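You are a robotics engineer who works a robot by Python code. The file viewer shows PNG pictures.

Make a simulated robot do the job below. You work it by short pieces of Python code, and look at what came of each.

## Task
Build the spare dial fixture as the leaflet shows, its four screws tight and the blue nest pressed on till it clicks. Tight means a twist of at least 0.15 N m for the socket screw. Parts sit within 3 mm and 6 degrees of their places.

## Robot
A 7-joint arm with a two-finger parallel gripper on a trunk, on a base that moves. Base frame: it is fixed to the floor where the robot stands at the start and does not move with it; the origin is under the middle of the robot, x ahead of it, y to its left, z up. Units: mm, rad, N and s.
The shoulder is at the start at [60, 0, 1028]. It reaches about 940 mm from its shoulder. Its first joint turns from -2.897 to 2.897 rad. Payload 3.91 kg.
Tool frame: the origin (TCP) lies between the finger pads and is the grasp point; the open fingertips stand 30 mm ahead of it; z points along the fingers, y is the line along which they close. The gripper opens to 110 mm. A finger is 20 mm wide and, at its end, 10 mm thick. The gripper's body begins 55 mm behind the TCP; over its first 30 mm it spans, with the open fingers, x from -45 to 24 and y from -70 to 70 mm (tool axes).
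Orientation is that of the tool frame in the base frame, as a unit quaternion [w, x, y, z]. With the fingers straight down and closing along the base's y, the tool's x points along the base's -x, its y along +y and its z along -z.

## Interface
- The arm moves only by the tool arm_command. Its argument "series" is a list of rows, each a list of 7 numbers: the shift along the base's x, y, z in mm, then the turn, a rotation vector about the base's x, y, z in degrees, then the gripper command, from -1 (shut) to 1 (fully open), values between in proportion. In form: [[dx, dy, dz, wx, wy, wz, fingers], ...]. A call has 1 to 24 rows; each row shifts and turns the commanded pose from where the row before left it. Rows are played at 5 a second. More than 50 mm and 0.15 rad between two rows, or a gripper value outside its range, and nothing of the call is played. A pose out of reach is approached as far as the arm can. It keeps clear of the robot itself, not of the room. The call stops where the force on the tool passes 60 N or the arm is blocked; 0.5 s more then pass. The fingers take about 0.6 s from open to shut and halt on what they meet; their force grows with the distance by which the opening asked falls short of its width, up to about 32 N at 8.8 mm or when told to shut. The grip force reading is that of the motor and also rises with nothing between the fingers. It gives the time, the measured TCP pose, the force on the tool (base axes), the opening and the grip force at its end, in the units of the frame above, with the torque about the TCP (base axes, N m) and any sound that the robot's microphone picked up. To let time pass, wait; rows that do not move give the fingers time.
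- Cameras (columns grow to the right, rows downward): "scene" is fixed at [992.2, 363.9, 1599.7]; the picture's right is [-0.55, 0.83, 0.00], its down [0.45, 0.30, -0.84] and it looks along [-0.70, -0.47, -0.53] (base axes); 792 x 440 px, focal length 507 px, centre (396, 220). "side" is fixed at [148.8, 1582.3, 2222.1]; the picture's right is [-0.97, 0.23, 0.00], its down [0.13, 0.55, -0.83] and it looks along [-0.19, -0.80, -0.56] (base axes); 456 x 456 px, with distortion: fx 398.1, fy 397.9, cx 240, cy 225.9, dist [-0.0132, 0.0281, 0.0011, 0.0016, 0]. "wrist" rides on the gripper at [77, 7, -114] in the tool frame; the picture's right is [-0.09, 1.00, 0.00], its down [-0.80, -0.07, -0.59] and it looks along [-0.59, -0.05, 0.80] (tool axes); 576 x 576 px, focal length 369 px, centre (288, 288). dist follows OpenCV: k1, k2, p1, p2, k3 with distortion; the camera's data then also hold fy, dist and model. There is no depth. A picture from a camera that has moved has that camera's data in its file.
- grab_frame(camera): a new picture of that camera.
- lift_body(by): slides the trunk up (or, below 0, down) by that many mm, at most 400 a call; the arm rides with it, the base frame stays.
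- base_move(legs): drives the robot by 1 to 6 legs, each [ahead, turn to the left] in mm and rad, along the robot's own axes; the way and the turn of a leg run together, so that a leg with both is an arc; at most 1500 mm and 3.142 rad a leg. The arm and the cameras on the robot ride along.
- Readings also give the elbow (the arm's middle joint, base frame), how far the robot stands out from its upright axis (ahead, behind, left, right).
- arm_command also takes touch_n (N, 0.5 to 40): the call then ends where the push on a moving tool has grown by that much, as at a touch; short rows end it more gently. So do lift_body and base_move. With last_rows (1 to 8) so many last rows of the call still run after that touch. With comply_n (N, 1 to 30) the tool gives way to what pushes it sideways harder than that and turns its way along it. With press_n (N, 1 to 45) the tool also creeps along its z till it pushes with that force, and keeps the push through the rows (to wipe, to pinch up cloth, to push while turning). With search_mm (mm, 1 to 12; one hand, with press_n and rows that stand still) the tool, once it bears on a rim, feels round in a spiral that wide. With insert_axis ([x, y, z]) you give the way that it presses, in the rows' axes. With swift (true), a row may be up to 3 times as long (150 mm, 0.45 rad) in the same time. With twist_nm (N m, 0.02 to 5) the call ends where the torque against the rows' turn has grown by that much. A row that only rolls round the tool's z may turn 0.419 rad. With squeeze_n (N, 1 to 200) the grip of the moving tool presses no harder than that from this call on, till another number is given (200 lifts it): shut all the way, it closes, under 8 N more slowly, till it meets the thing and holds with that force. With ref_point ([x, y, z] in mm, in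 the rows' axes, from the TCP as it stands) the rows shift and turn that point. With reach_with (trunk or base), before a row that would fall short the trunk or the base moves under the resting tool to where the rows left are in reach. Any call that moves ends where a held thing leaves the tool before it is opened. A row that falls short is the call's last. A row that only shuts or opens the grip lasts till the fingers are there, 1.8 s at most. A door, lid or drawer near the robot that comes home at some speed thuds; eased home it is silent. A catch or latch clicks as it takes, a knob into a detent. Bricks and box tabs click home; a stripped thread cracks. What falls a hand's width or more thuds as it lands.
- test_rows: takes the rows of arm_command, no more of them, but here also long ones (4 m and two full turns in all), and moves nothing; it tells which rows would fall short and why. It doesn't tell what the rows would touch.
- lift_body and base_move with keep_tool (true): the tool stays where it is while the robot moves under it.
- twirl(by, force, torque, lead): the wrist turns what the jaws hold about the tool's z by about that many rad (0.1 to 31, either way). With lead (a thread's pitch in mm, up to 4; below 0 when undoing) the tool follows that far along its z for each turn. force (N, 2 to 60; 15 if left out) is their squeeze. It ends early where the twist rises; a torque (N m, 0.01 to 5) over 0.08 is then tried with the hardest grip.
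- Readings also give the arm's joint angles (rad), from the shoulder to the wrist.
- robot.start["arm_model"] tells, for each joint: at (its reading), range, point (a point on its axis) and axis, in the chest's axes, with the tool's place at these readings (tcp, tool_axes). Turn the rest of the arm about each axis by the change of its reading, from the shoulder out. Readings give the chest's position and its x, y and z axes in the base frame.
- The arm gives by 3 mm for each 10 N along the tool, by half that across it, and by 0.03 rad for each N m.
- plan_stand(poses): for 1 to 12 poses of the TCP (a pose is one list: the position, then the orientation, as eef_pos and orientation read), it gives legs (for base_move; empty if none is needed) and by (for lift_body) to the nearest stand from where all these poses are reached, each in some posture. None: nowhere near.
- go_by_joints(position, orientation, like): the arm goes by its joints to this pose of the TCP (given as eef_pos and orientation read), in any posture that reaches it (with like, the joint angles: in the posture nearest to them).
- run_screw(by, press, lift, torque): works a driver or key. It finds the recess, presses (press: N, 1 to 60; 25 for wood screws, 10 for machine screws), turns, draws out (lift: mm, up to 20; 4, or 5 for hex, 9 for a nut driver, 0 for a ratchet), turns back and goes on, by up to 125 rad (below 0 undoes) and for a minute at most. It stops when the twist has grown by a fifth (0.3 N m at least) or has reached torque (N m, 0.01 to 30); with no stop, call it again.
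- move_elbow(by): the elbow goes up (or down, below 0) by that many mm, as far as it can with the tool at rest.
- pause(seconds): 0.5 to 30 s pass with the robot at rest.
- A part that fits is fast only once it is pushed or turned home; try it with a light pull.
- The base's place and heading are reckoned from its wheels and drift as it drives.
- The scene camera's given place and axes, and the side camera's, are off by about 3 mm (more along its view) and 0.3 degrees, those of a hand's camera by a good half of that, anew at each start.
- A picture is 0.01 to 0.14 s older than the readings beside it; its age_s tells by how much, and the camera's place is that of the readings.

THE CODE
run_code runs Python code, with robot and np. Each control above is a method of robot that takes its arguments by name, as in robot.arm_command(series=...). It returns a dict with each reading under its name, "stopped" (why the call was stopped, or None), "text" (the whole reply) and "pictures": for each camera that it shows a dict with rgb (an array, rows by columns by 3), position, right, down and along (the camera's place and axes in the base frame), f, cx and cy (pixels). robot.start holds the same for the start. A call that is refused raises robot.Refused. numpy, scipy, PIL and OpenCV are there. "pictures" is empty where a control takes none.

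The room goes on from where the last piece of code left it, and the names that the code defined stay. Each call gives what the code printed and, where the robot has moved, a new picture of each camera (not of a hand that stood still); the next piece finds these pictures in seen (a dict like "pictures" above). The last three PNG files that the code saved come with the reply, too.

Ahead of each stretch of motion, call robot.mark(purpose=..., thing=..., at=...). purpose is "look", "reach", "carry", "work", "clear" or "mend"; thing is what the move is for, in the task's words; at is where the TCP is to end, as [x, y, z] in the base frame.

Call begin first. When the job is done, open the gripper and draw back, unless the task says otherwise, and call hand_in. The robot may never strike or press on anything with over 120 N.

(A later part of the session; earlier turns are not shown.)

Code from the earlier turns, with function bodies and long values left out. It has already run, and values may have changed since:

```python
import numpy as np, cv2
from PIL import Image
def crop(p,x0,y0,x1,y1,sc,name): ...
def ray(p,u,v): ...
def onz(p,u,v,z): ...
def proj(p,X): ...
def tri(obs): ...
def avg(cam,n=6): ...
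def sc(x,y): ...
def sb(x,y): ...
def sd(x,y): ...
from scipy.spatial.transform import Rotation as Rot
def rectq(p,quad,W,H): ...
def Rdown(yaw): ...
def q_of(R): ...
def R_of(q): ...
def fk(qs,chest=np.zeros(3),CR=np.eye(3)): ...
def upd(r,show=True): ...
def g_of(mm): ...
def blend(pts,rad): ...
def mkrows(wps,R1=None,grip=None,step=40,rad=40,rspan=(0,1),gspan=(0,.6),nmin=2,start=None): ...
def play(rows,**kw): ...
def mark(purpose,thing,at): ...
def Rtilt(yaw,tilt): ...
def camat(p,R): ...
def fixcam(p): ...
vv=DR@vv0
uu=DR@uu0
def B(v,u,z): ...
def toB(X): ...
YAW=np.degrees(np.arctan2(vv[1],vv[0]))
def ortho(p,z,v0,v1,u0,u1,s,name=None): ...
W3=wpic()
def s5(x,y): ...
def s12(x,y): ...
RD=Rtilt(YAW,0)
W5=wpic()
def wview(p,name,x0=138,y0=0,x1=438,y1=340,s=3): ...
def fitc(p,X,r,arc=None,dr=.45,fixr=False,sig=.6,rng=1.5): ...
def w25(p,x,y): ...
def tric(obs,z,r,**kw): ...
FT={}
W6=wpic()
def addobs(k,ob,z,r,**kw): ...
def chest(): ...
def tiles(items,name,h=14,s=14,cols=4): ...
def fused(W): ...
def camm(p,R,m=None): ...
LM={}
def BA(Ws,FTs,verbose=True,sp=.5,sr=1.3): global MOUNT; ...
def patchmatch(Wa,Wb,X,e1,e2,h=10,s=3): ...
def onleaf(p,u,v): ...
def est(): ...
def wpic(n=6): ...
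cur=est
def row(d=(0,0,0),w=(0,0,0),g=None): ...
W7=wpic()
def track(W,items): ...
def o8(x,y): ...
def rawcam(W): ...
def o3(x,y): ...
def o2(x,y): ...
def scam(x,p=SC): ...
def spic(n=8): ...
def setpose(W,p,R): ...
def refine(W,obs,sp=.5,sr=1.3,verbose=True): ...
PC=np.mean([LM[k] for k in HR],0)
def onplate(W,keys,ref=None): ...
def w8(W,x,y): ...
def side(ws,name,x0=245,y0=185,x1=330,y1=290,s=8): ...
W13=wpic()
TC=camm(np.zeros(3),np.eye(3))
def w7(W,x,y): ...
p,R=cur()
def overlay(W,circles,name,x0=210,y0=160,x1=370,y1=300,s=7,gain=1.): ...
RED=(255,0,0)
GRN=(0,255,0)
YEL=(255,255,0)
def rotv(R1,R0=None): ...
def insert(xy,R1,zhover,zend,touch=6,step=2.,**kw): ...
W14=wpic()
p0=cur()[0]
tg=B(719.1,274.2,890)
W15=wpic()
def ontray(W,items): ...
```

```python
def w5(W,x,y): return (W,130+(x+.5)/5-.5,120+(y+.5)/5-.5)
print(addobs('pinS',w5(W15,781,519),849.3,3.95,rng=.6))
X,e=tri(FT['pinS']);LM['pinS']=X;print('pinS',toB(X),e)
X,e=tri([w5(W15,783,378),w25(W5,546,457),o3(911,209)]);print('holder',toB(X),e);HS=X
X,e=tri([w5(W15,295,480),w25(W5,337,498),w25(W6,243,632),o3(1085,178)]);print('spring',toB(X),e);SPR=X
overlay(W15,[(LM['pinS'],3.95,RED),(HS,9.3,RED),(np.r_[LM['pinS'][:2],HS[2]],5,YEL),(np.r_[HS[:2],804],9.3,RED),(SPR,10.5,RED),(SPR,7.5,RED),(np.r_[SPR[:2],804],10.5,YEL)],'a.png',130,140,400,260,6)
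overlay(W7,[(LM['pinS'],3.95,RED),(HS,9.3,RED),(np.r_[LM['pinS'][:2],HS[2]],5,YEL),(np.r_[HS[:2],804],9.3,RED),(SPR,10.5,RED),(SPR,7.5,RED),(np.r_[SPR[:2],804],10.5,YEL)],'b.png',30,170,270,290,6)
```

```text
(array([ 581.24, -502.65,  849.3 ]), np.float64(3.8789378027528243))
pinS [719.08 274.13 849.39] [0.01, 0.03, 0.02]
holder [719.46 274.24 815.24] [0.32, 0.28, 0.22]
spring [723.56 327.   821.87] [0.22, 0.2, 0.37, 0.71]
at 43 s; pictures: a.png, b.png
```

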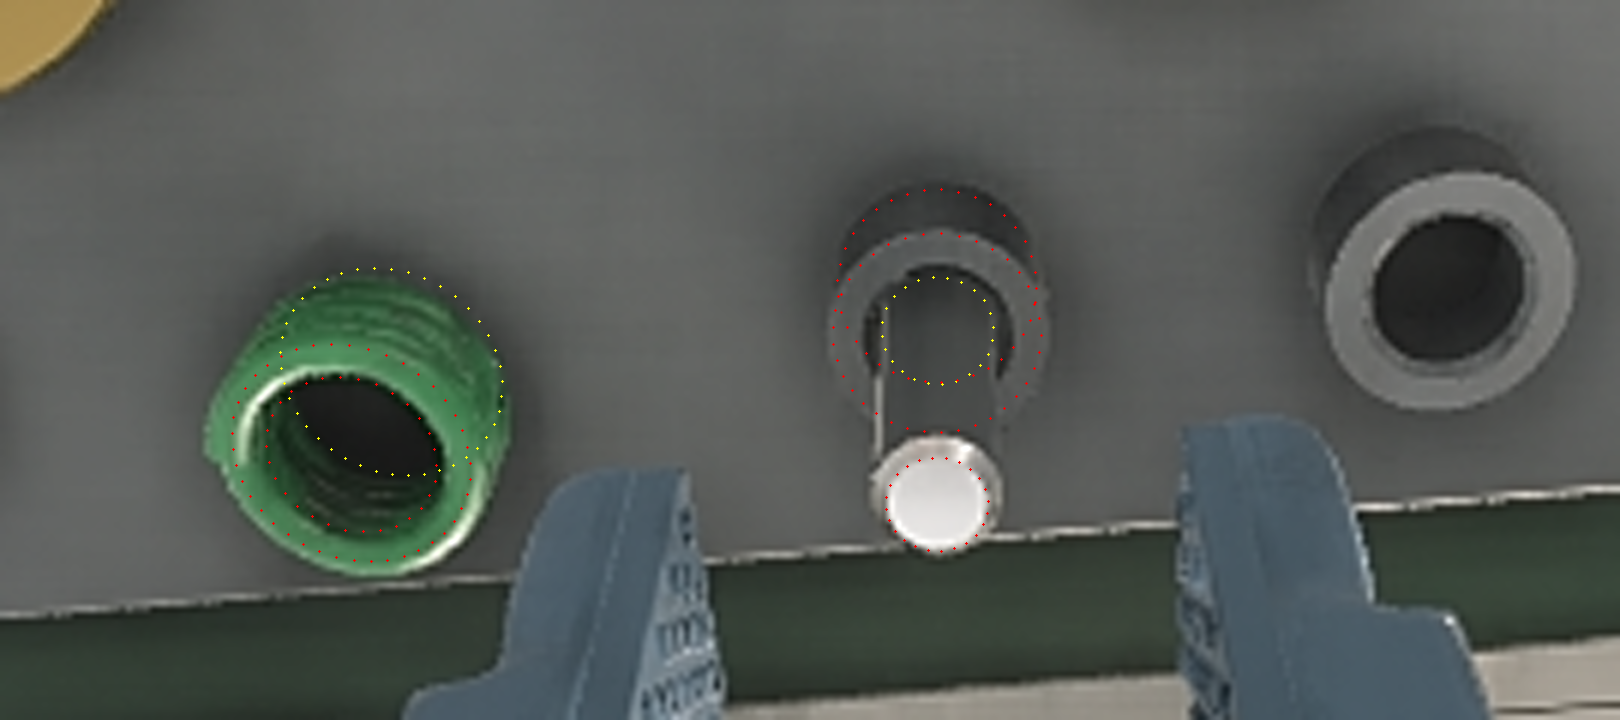

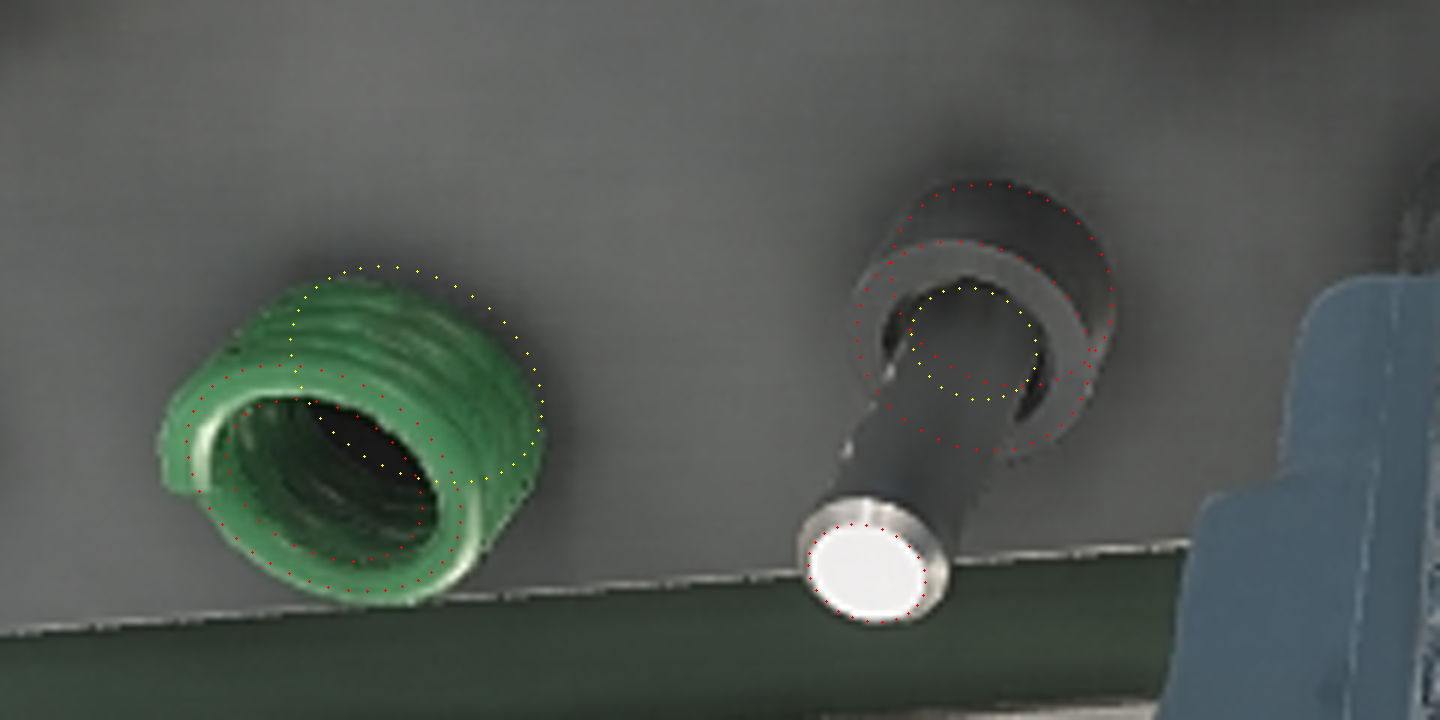

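```python
tg=LM['pinS']+[0,0,1.8]
r=play(mkrows([tg],RD,grip=g_of(26),step=18)+[row(),row(g=-1),row(g=-1)])
W16=wpic();ontray(W16,[('cflange',12.6),('blue',21.5),('bflange',24.9),('discA',4.7),('discB',4.6),('tray1',2.9)])
p,R=cur();print('pin in tool',R.T@(LM['pinS']-p),'axis',R.T@[0,0,-1])
overlay(W16,[(LM['pinS'],3.95,RED),(HS,9.6,RED)],'a.png')
```

```text
t 45.1 pos [582.5, -503.2, 851.7] yaw -20.4 z [0.0004, 0.002, -1.0] F [-0.1, -0.5, 0.8] T [0.01, 0.01, 0.04] gap 8.9 gf 20.2 stop None
    ['mean force: [0.07, 0.23, 0.73]', "joints allow a turn about the tool's z of: [3.665, -3.491]"]
refined [719.47 274.68 851.69] [-0.24  0.44 -0.01  0.88  0.09  0.84] res px 0.35 5
pin in tool [0.39 0.55 2.3 ] axis [-0. -0.  1.]
at 45 s; pictures: scene, wrist, side, a.png
```

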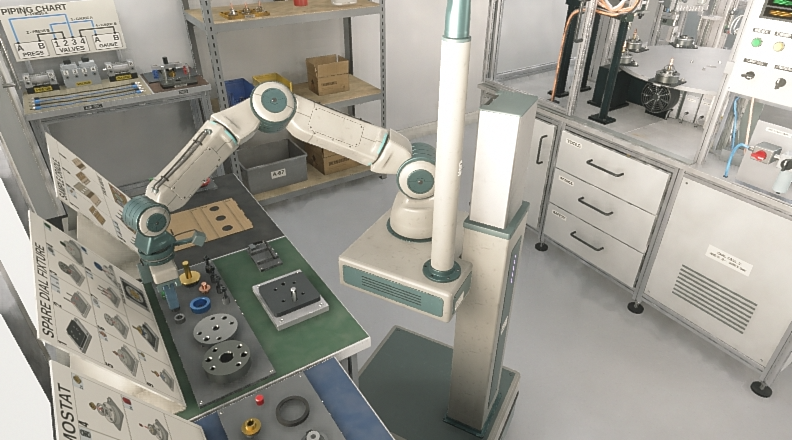

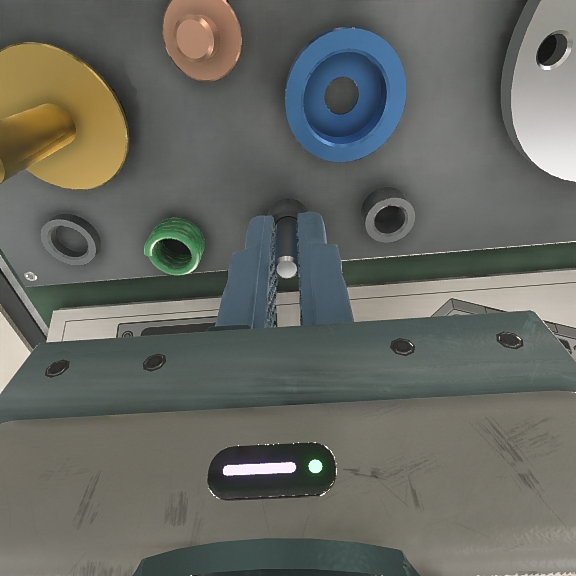

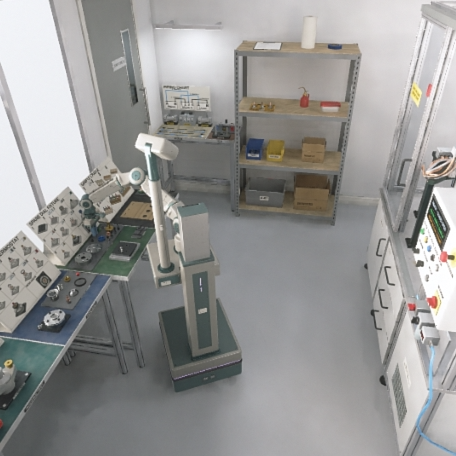

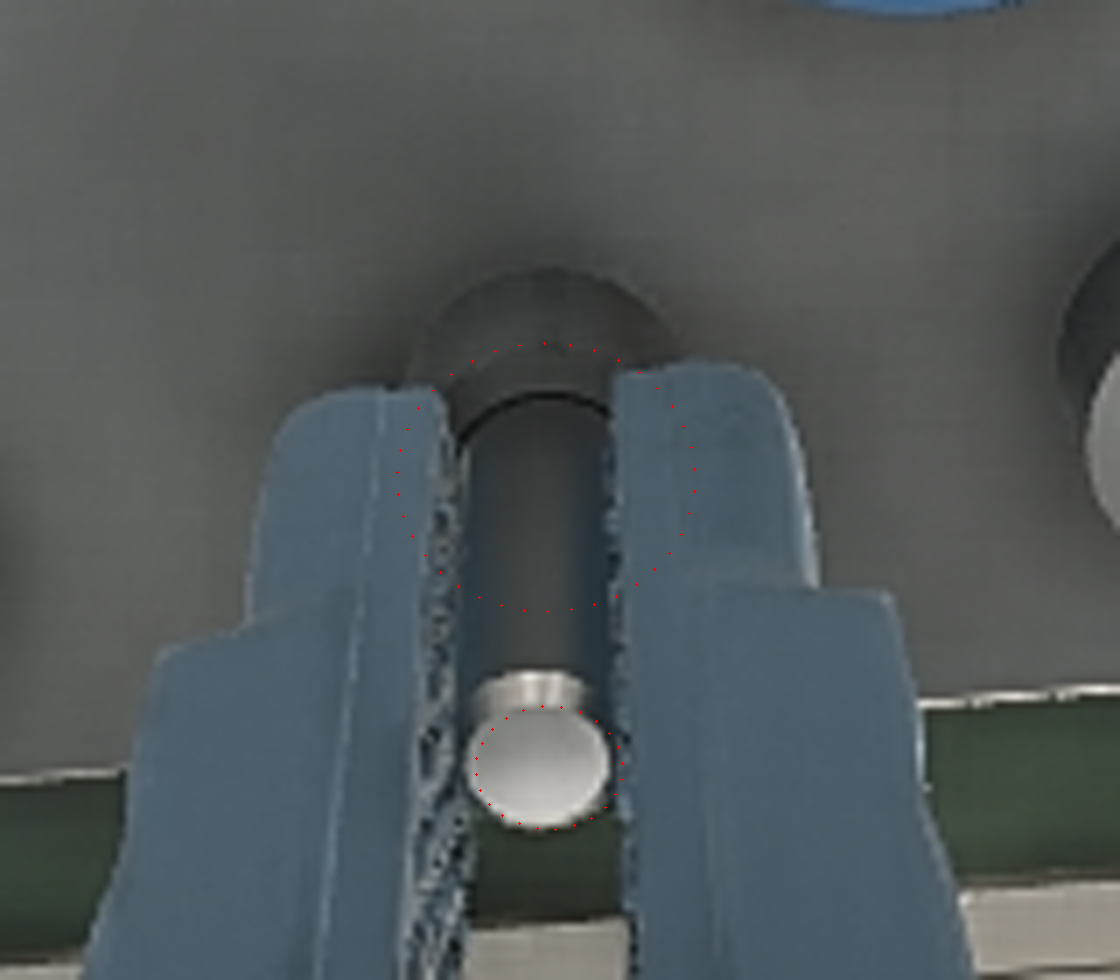

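```python
tg=LM['hS']+[0,0,55]+.2*vv;p0=cur()[0]
mark('carry','thin dowel pin',LM['hS']+[0,0,36])
r=play(mkrows([[*p0[:2],918],[*tg[:2],916],tg],RD,step=30,rad=26,rspan=(.3,.9)))
W17=wpic();print(toB(cur()[0]),toB(tg))
onplate(W17,['hC','hD','bC','bD','bB'])
p,R=cur();print('hole in tool',R.T@(LM['hS']-p),R[:,2]@vv,R[:,2]@uu)
overlay(W17,[(LM['hS'],6.1,RED),(LM['hC'],4.6,RED),(p+R@[.4,0,46],5,GRN),(p+R@[.4,0,2.3],3.95,GRN)],'a.png',gain=1.8)
```

```text
t 48.3 pos [387.2, -355.5, 880.4] yaw -20.0 z [0.002, -0.0003, -1.0] F [0.0, 1.0, -0.5] T [-0.02, 0.01, -0.03] gap 8.9 gf 20.0 stop None
    ["joints allow a turn about the tool's z of: [3.84, -4.014]"]
[485.66 203.39 879.83] [486.18 203.23 879.6 ]
refined [484.84 203.33 879.82] [-0.75  0.34 -0.01 -0.18  0.48  0.15] res px 1.77 3
hole in tool [-1.02  0.15 55.23] 0.002185429702028703 0.0008471180756558924
at 48 s; pictures: scene, wrist, side, a.png
```

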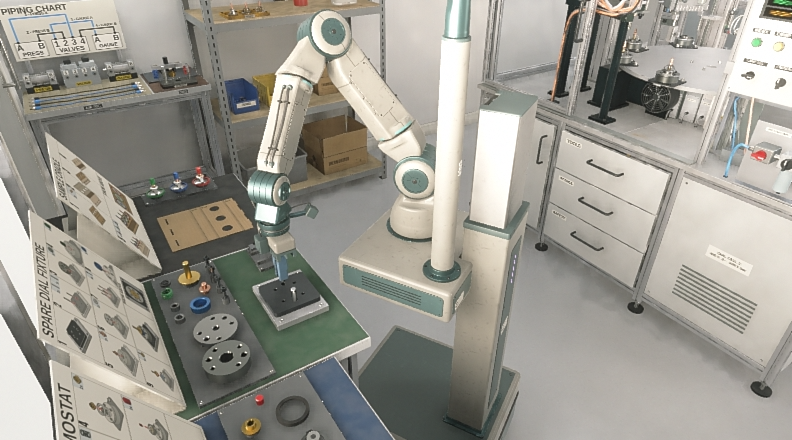

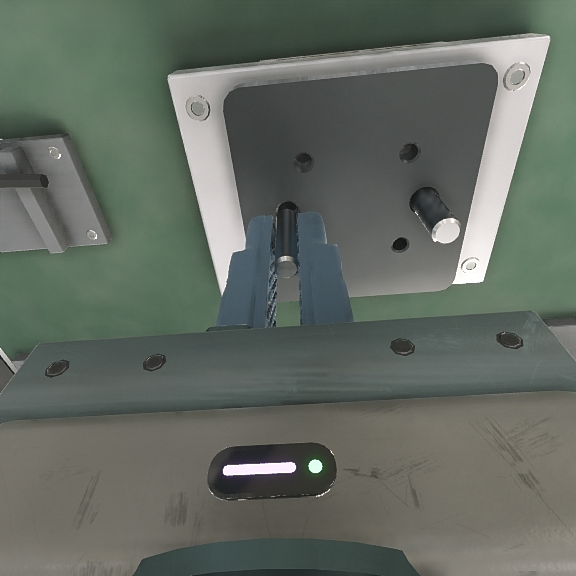

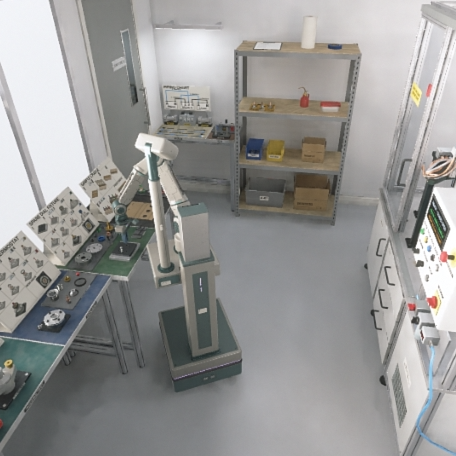

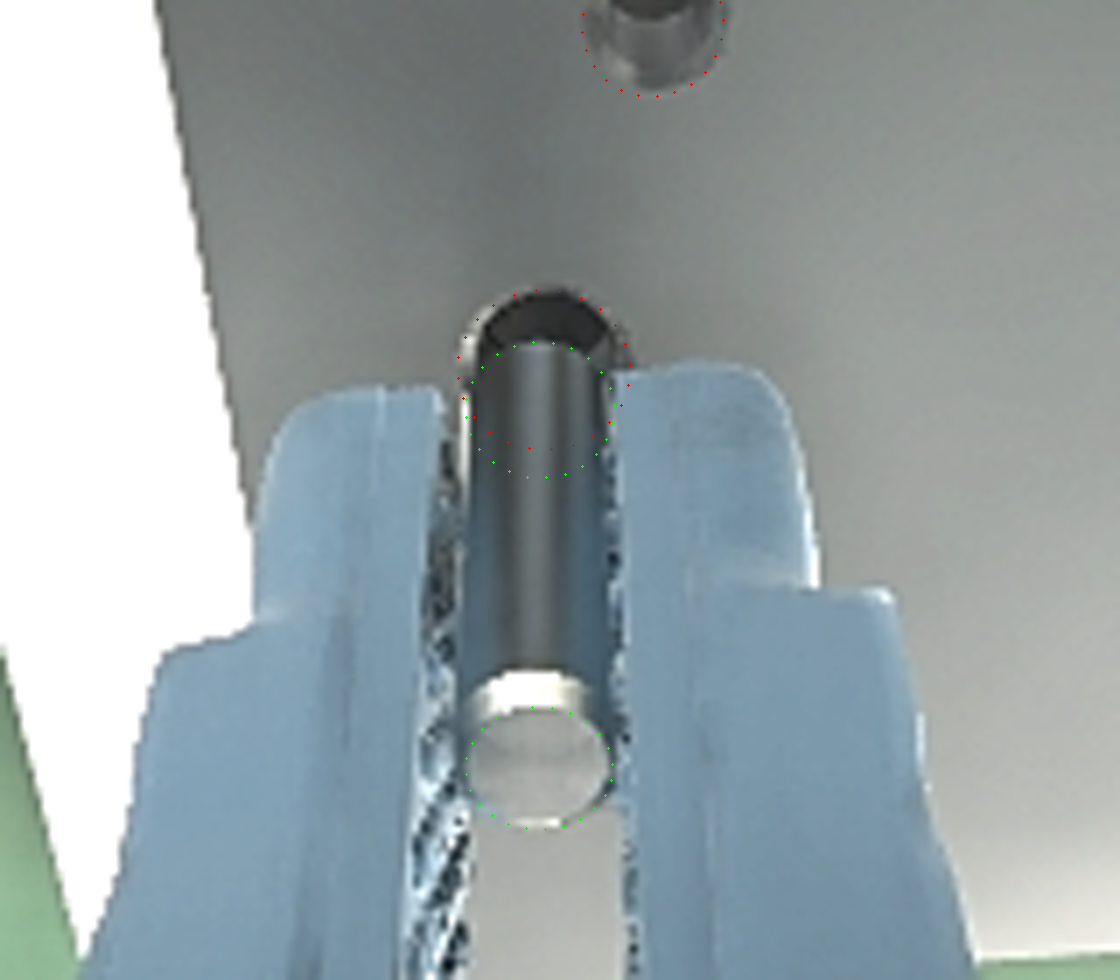

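```python
r=insert(LM['hS']+.25*vv,RD,876,857)
W18=wpic();print(toB(cur()[0]))
wview(W18,'a.png',210,160,370,300,6)
ortho(W3,835,610,730,-10,210,6,'b.png');
```

```text
t 51.1 pos [387.4, -355.2, 859.0] yaw -20.4 z [-0.0004, -0.002, -1.0] F [0.6, 1.1, 1.5] T [0.01, -0.01, 0.01] gap 8.9 gf 20.1 stop stopped in row 11: the force on the tool changed by as much as was asked; the commanded pose now lies on the row's line, as far along as the tool got
    ["joints allow a turn about the tool's z of: [4.014, -4.014]", "stopped in row 11: the force on the tool changed by as much as was asked; the commanded pose now lies on the row's line, as far along as the tool got"]
   B [486.44 202.69 859.26] Fvu [ 0.2 -1.2  1.5]
[486.53 202.7  859.4 ]
at 51 s; pictures: scene, wrist, side, a.png, b.png
```

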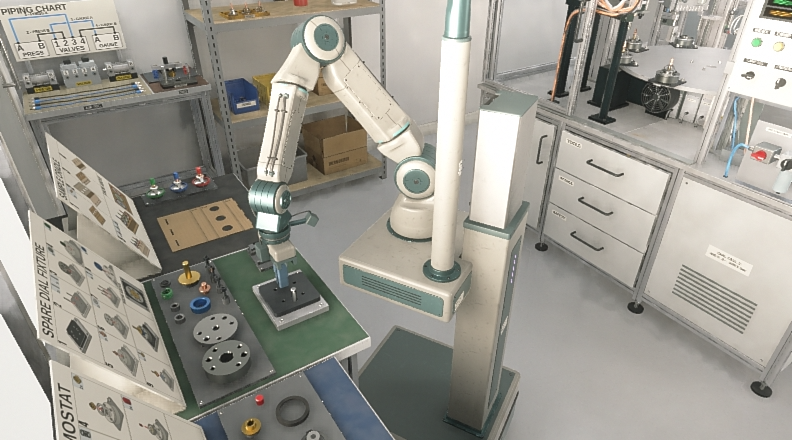

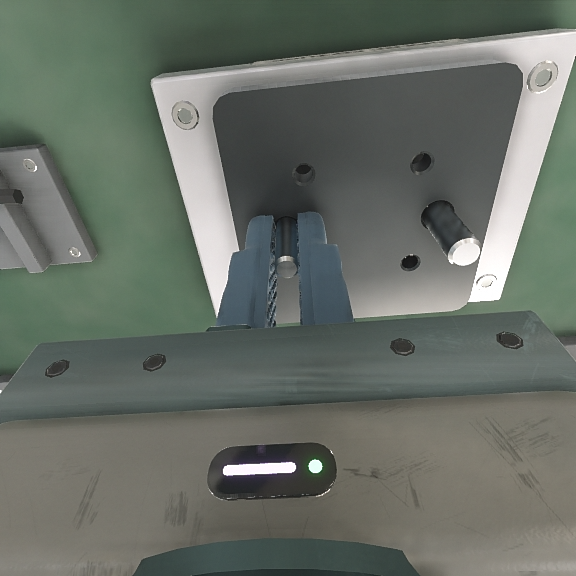

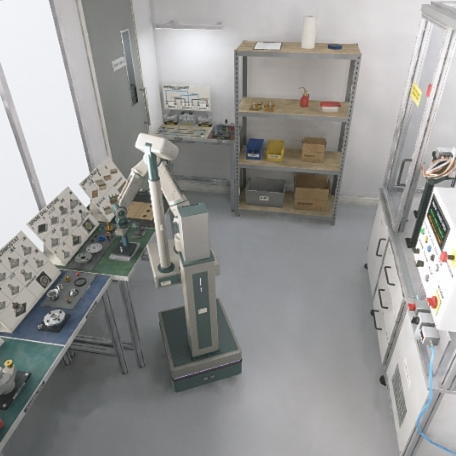

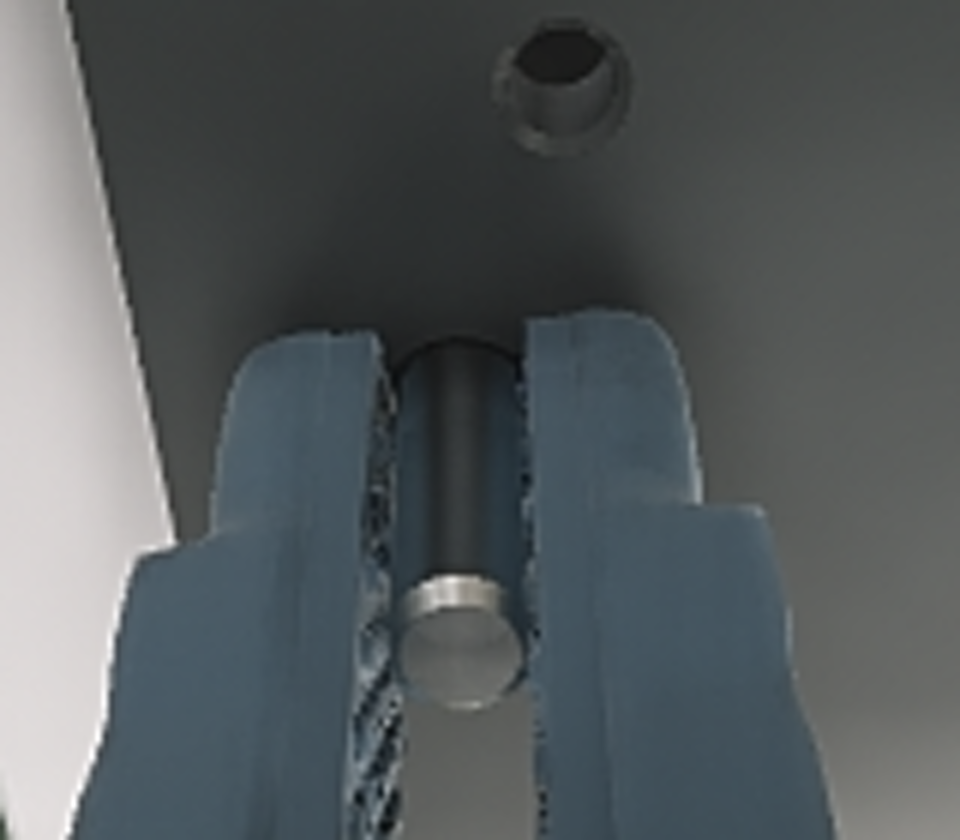

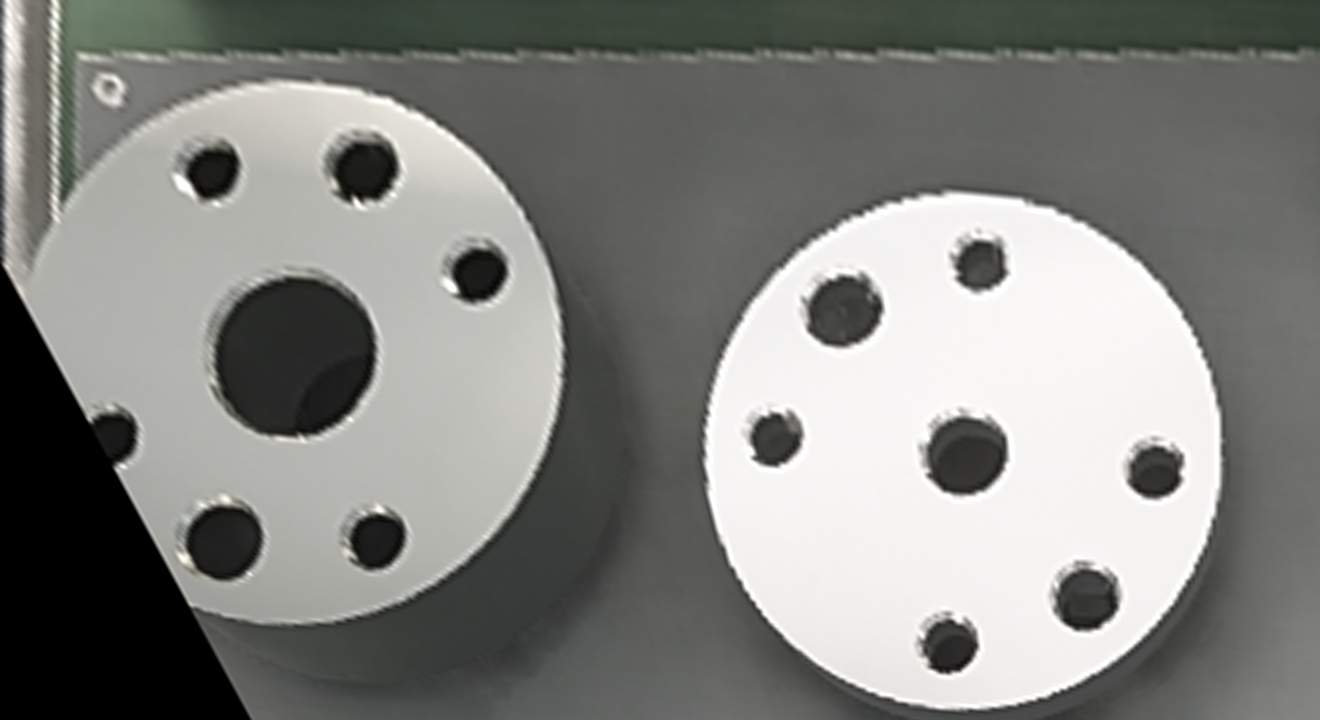

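```python
p0=cur()[0];mark('clear','thin dowel pin',p0+[0,0,45])
r=play([row(g=g_of(34))],squeeze_n=200)
RB=Rtilt(YAW+69,0);tg=B(671.2,38.5,888)
mark('reach','thick round body',B(671.2,38.5,843))
r=play(mkrows([[*p0[:2],915],[*tg[:2],910],tg],RB,grip=1,step=42,rad=20,rspan=(.12,.95),gspan=(.15,.7)))
W19=wpic();print(toB(cur()[0]),r['joint angles'])
ortho(W19,835,610,745,-20,120,7,'b.png');
```

```text
t 51.7 pos [388.8, -355.8, 859.2] yaw -20.4 z [-0.0004, -0.002, -1.0] F [0.1, 0.4, -0.2] T [-0.02, 0.03, 0.0] gap 33.7 gf 0.1 stop None
    ['mean force: [-0.38, 0.31, 0.16]', "joints allow a turn about the tool's z of: [4.014, -4.014]"]
t 54.8 pos [617.4, -264.2, 889.4] yaw 49.2 z [0.0, 0.0, -1.0] F [0.6, 0.7, 0.4] T [0.02, 0.02, 0.0] gap 110.1 gf 0.1 stop None
    ["joints allow a turn about the tool's z of: [4.538, -2.793]"]
[670.79  38.47 888.83] [-0.737, 1.023, 1.035, 1.487, -0.922, 1.169, -0.346]
at 55 s; pictures: scene, wrist, side, b.png
```

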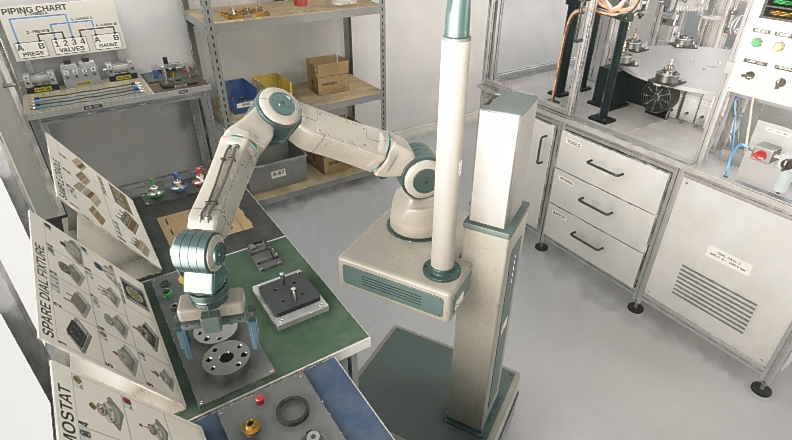

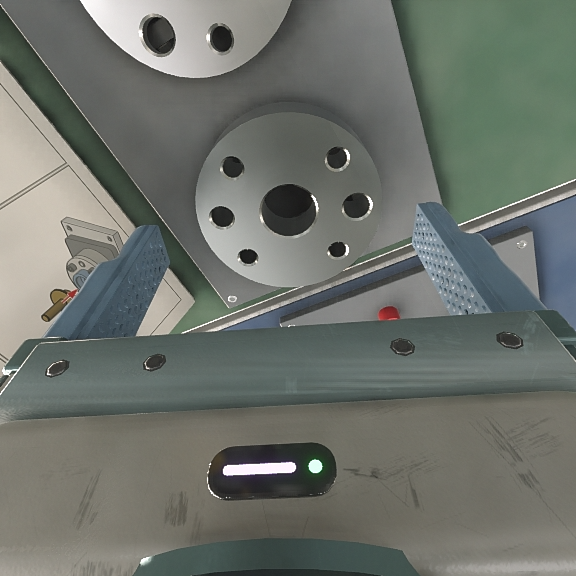

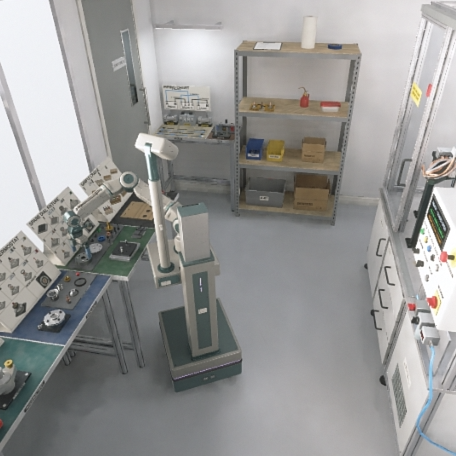

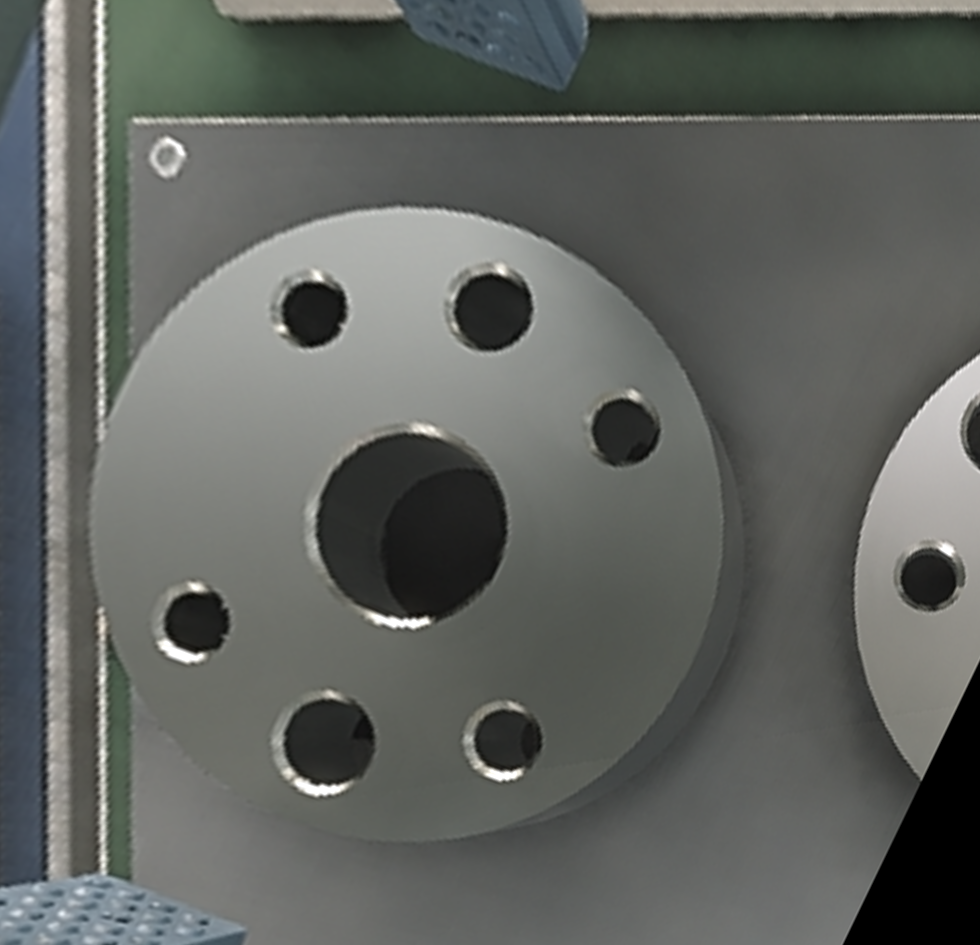

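```python
tg=B(669.9,38.5,844)
r=play(mkrows([tg],RB,grip=g_of(104),step=20)+[row(),row(g=-1),row(g=-1)])
W20=wpic();print(toB(cur()[0]))
def tortho(W,z,name,x0=-35,x1=70,y=65,s=8,gain=1):
    # top view in the tool frame: right = -y, up = -x
    Y,X=np.meshgrid(np.arange(y,-y,-1/s),np.arange(x0,x1,1/s));uv=proj(TC,np.dstack([X,Y,np.full_like(X,z)])).astype(np.float32)
    im=cv2.remap((W['rgb']*float(gain)).clip(0,255).astype(np.uint8),uv[...,0],uv[...,1],cv2.INTER_CUBIC)
    if name: Image.fromarray(im).save(name)
    return im
tortho(W20,8,'a.png');
```

```text
t 57.1 pos [617.3, -262.6, 841.3] yaw 48.7 z [-0.0036, -0.0016, -1.0] F [-0.9, 0.0, -0.8] T [0.16, 0.13, 0.08] gap 89.4 gf 32.5 stop None
    ['mean force: [-0.36, 0.3, 0.18]', "joints allow a turn about the tool's z of: [4.538, -2.793]"]
[670.04  37.42 842.28]
at 57 s; pictures: scene, wrist, side, a.png
```

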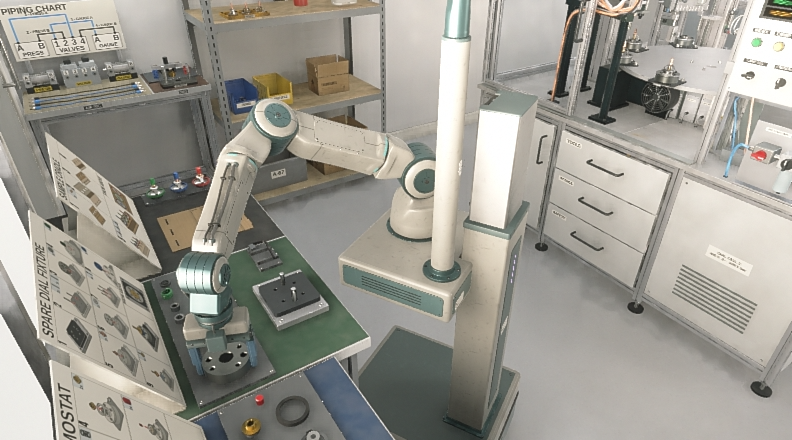

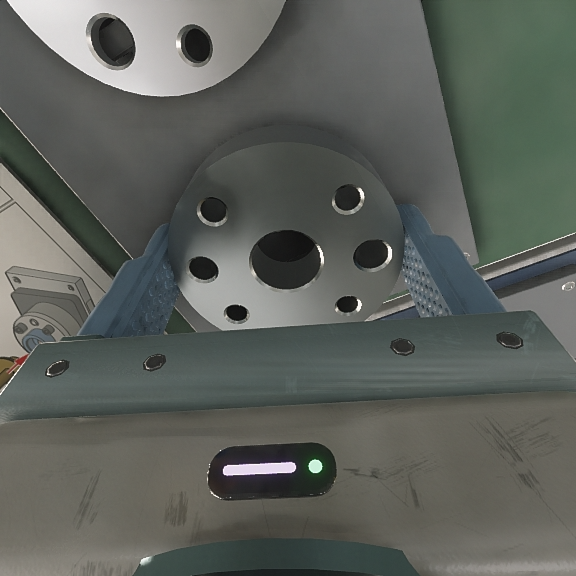

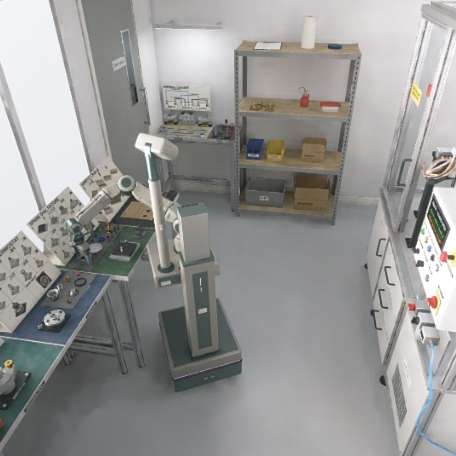

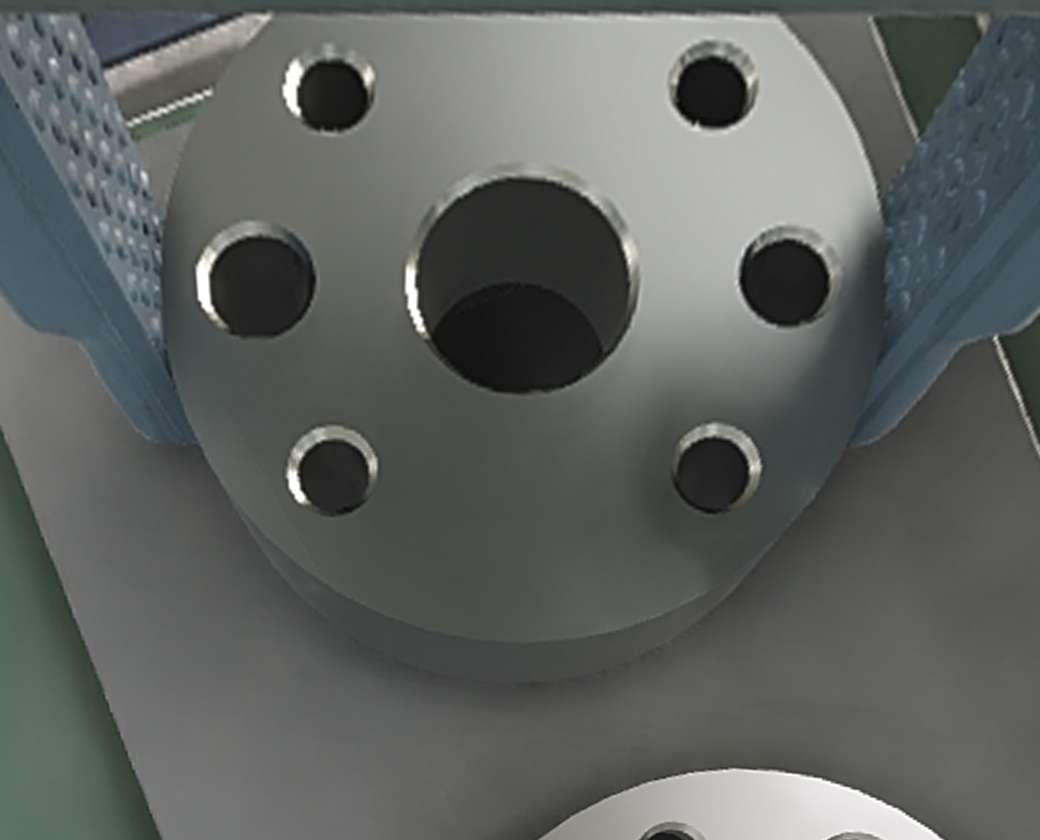

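```python
tg=PC+[0,0,73];p0=cur()[0]
mark('carry','thick round body',PC+[0,0,33])
r=play(mkrows([[*p0[:2],908],[*tg[:2],908],tg],Rtilt(YAW-.3,0),step=26,rad=30,rspan=(.14,.92)))
W21=wpic();print(toB(cur()[0]),toB(tg))
tortho(W21,8,'a.png');ortho(W21,PC[2],410,570,85,255,6,'b.png');
```

```text
t 60.3 pos [397.8, -324.8, 898.0] yaw -20.4 z [0.0052, -0.005, -1.0] F [-1.3, -0.2, -9.5] T [-0.02, 0.02, -0.03] gap 89.4 gf 32.5 stop None
    ["joints allow a turn about the tool's z of: [3.665, -4.189]"]
[485.63 171.02 899.09] [485.95 170.19 897.6 ]
at 60 s; pictures: scene, wrist, side, a.png, b.png
```

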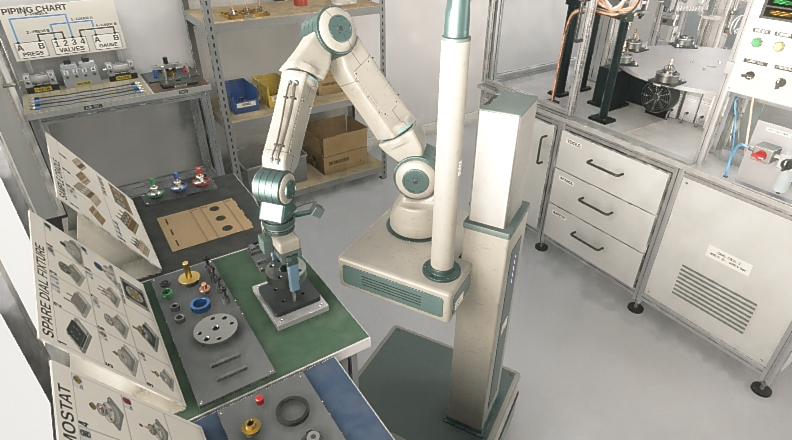

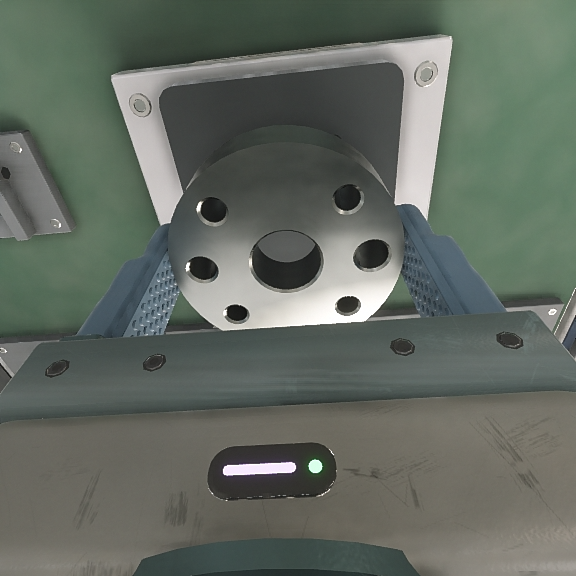

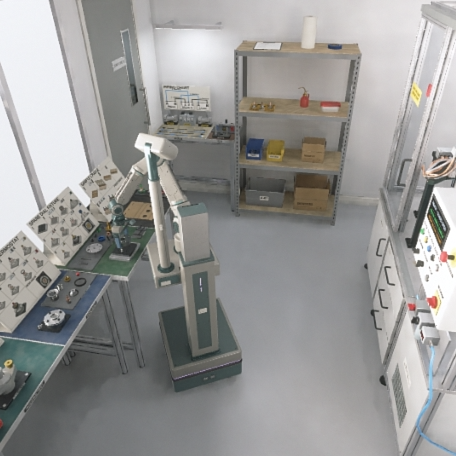

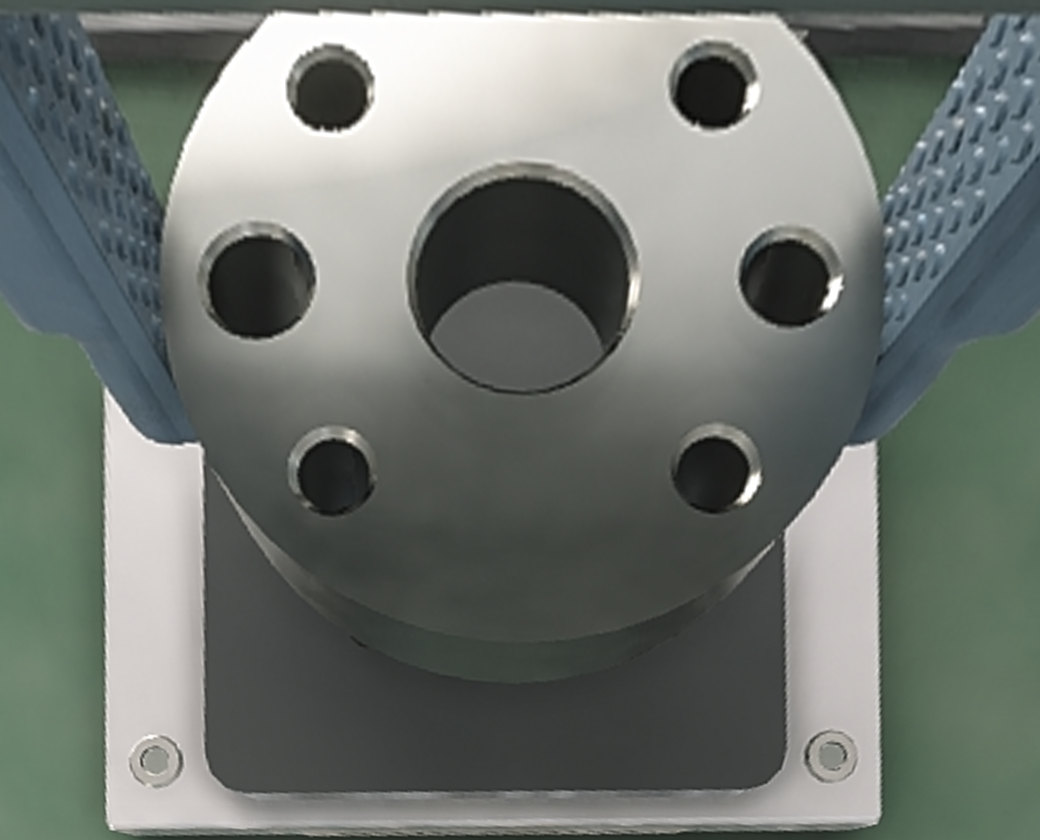

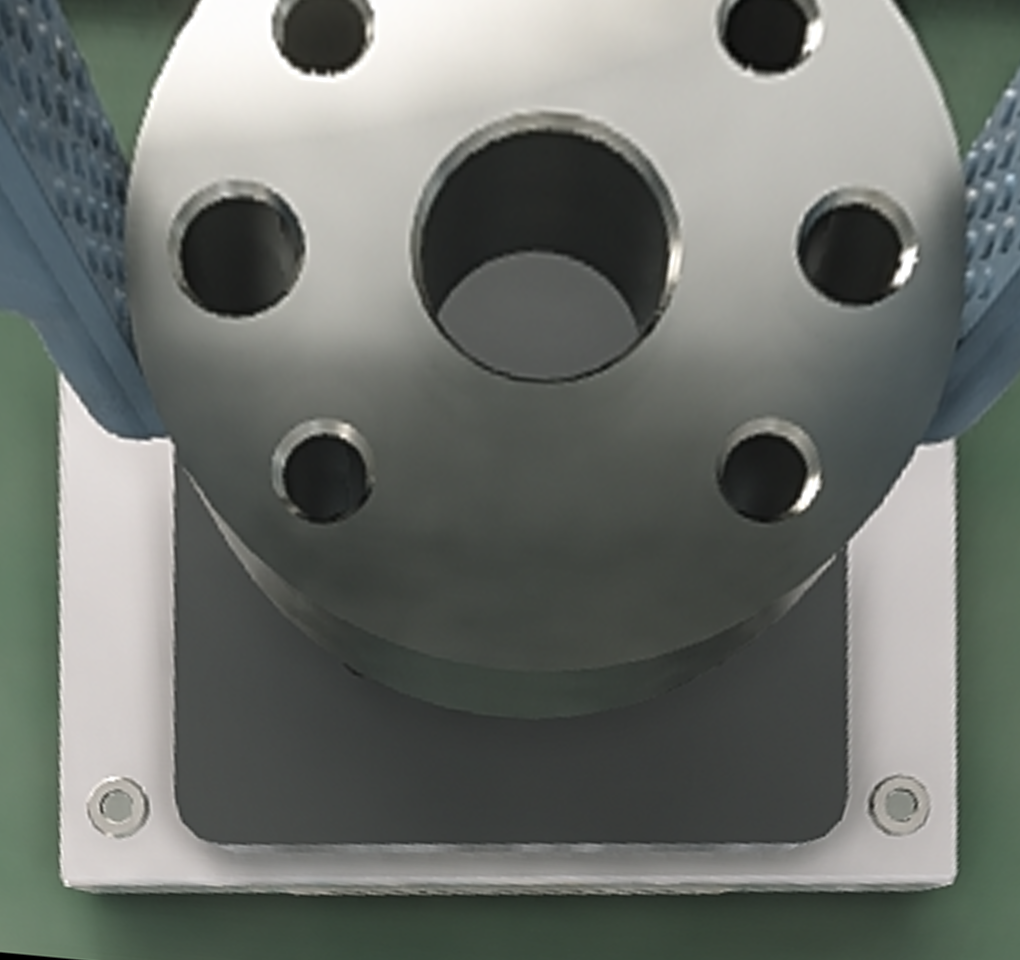

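```python
r=insert(B(486.1,169.8,0),Rtilt(YAW-.25,0),895,853.5,touch=12,step=2.2)
W22=wpic();print(toB(cur()[0]))
tortho(W22,8,'a.png');
```

```text
t 65.2 pos [399.0, -323.6, 858.2] yaw -20.5 z [0.0, 0.0, -1.0] F [-0.2, 0.1, -8.8] T [-0.01, 0.01, 0.01] gap 89.4 gf 32.4 stop stopped in row 20: the force on the tool changed by as much as was asked; the commanded pose now lies on the row's line, as far along as the tool got
    ["joints allow a turn about the tool's z of: [3.84, -4.189]", "stopped in row 20: the force on the tool changed by as much as was asked; the commanded pose now lies on the row's line, as far along as the tool got"]
   B [486.28 169.9  858.14] Fvu [-0.2 -0.  -8.8]
[486.43 170.15 858.18]
at 65 s; pictures: scene, wrist, side, a.png
```

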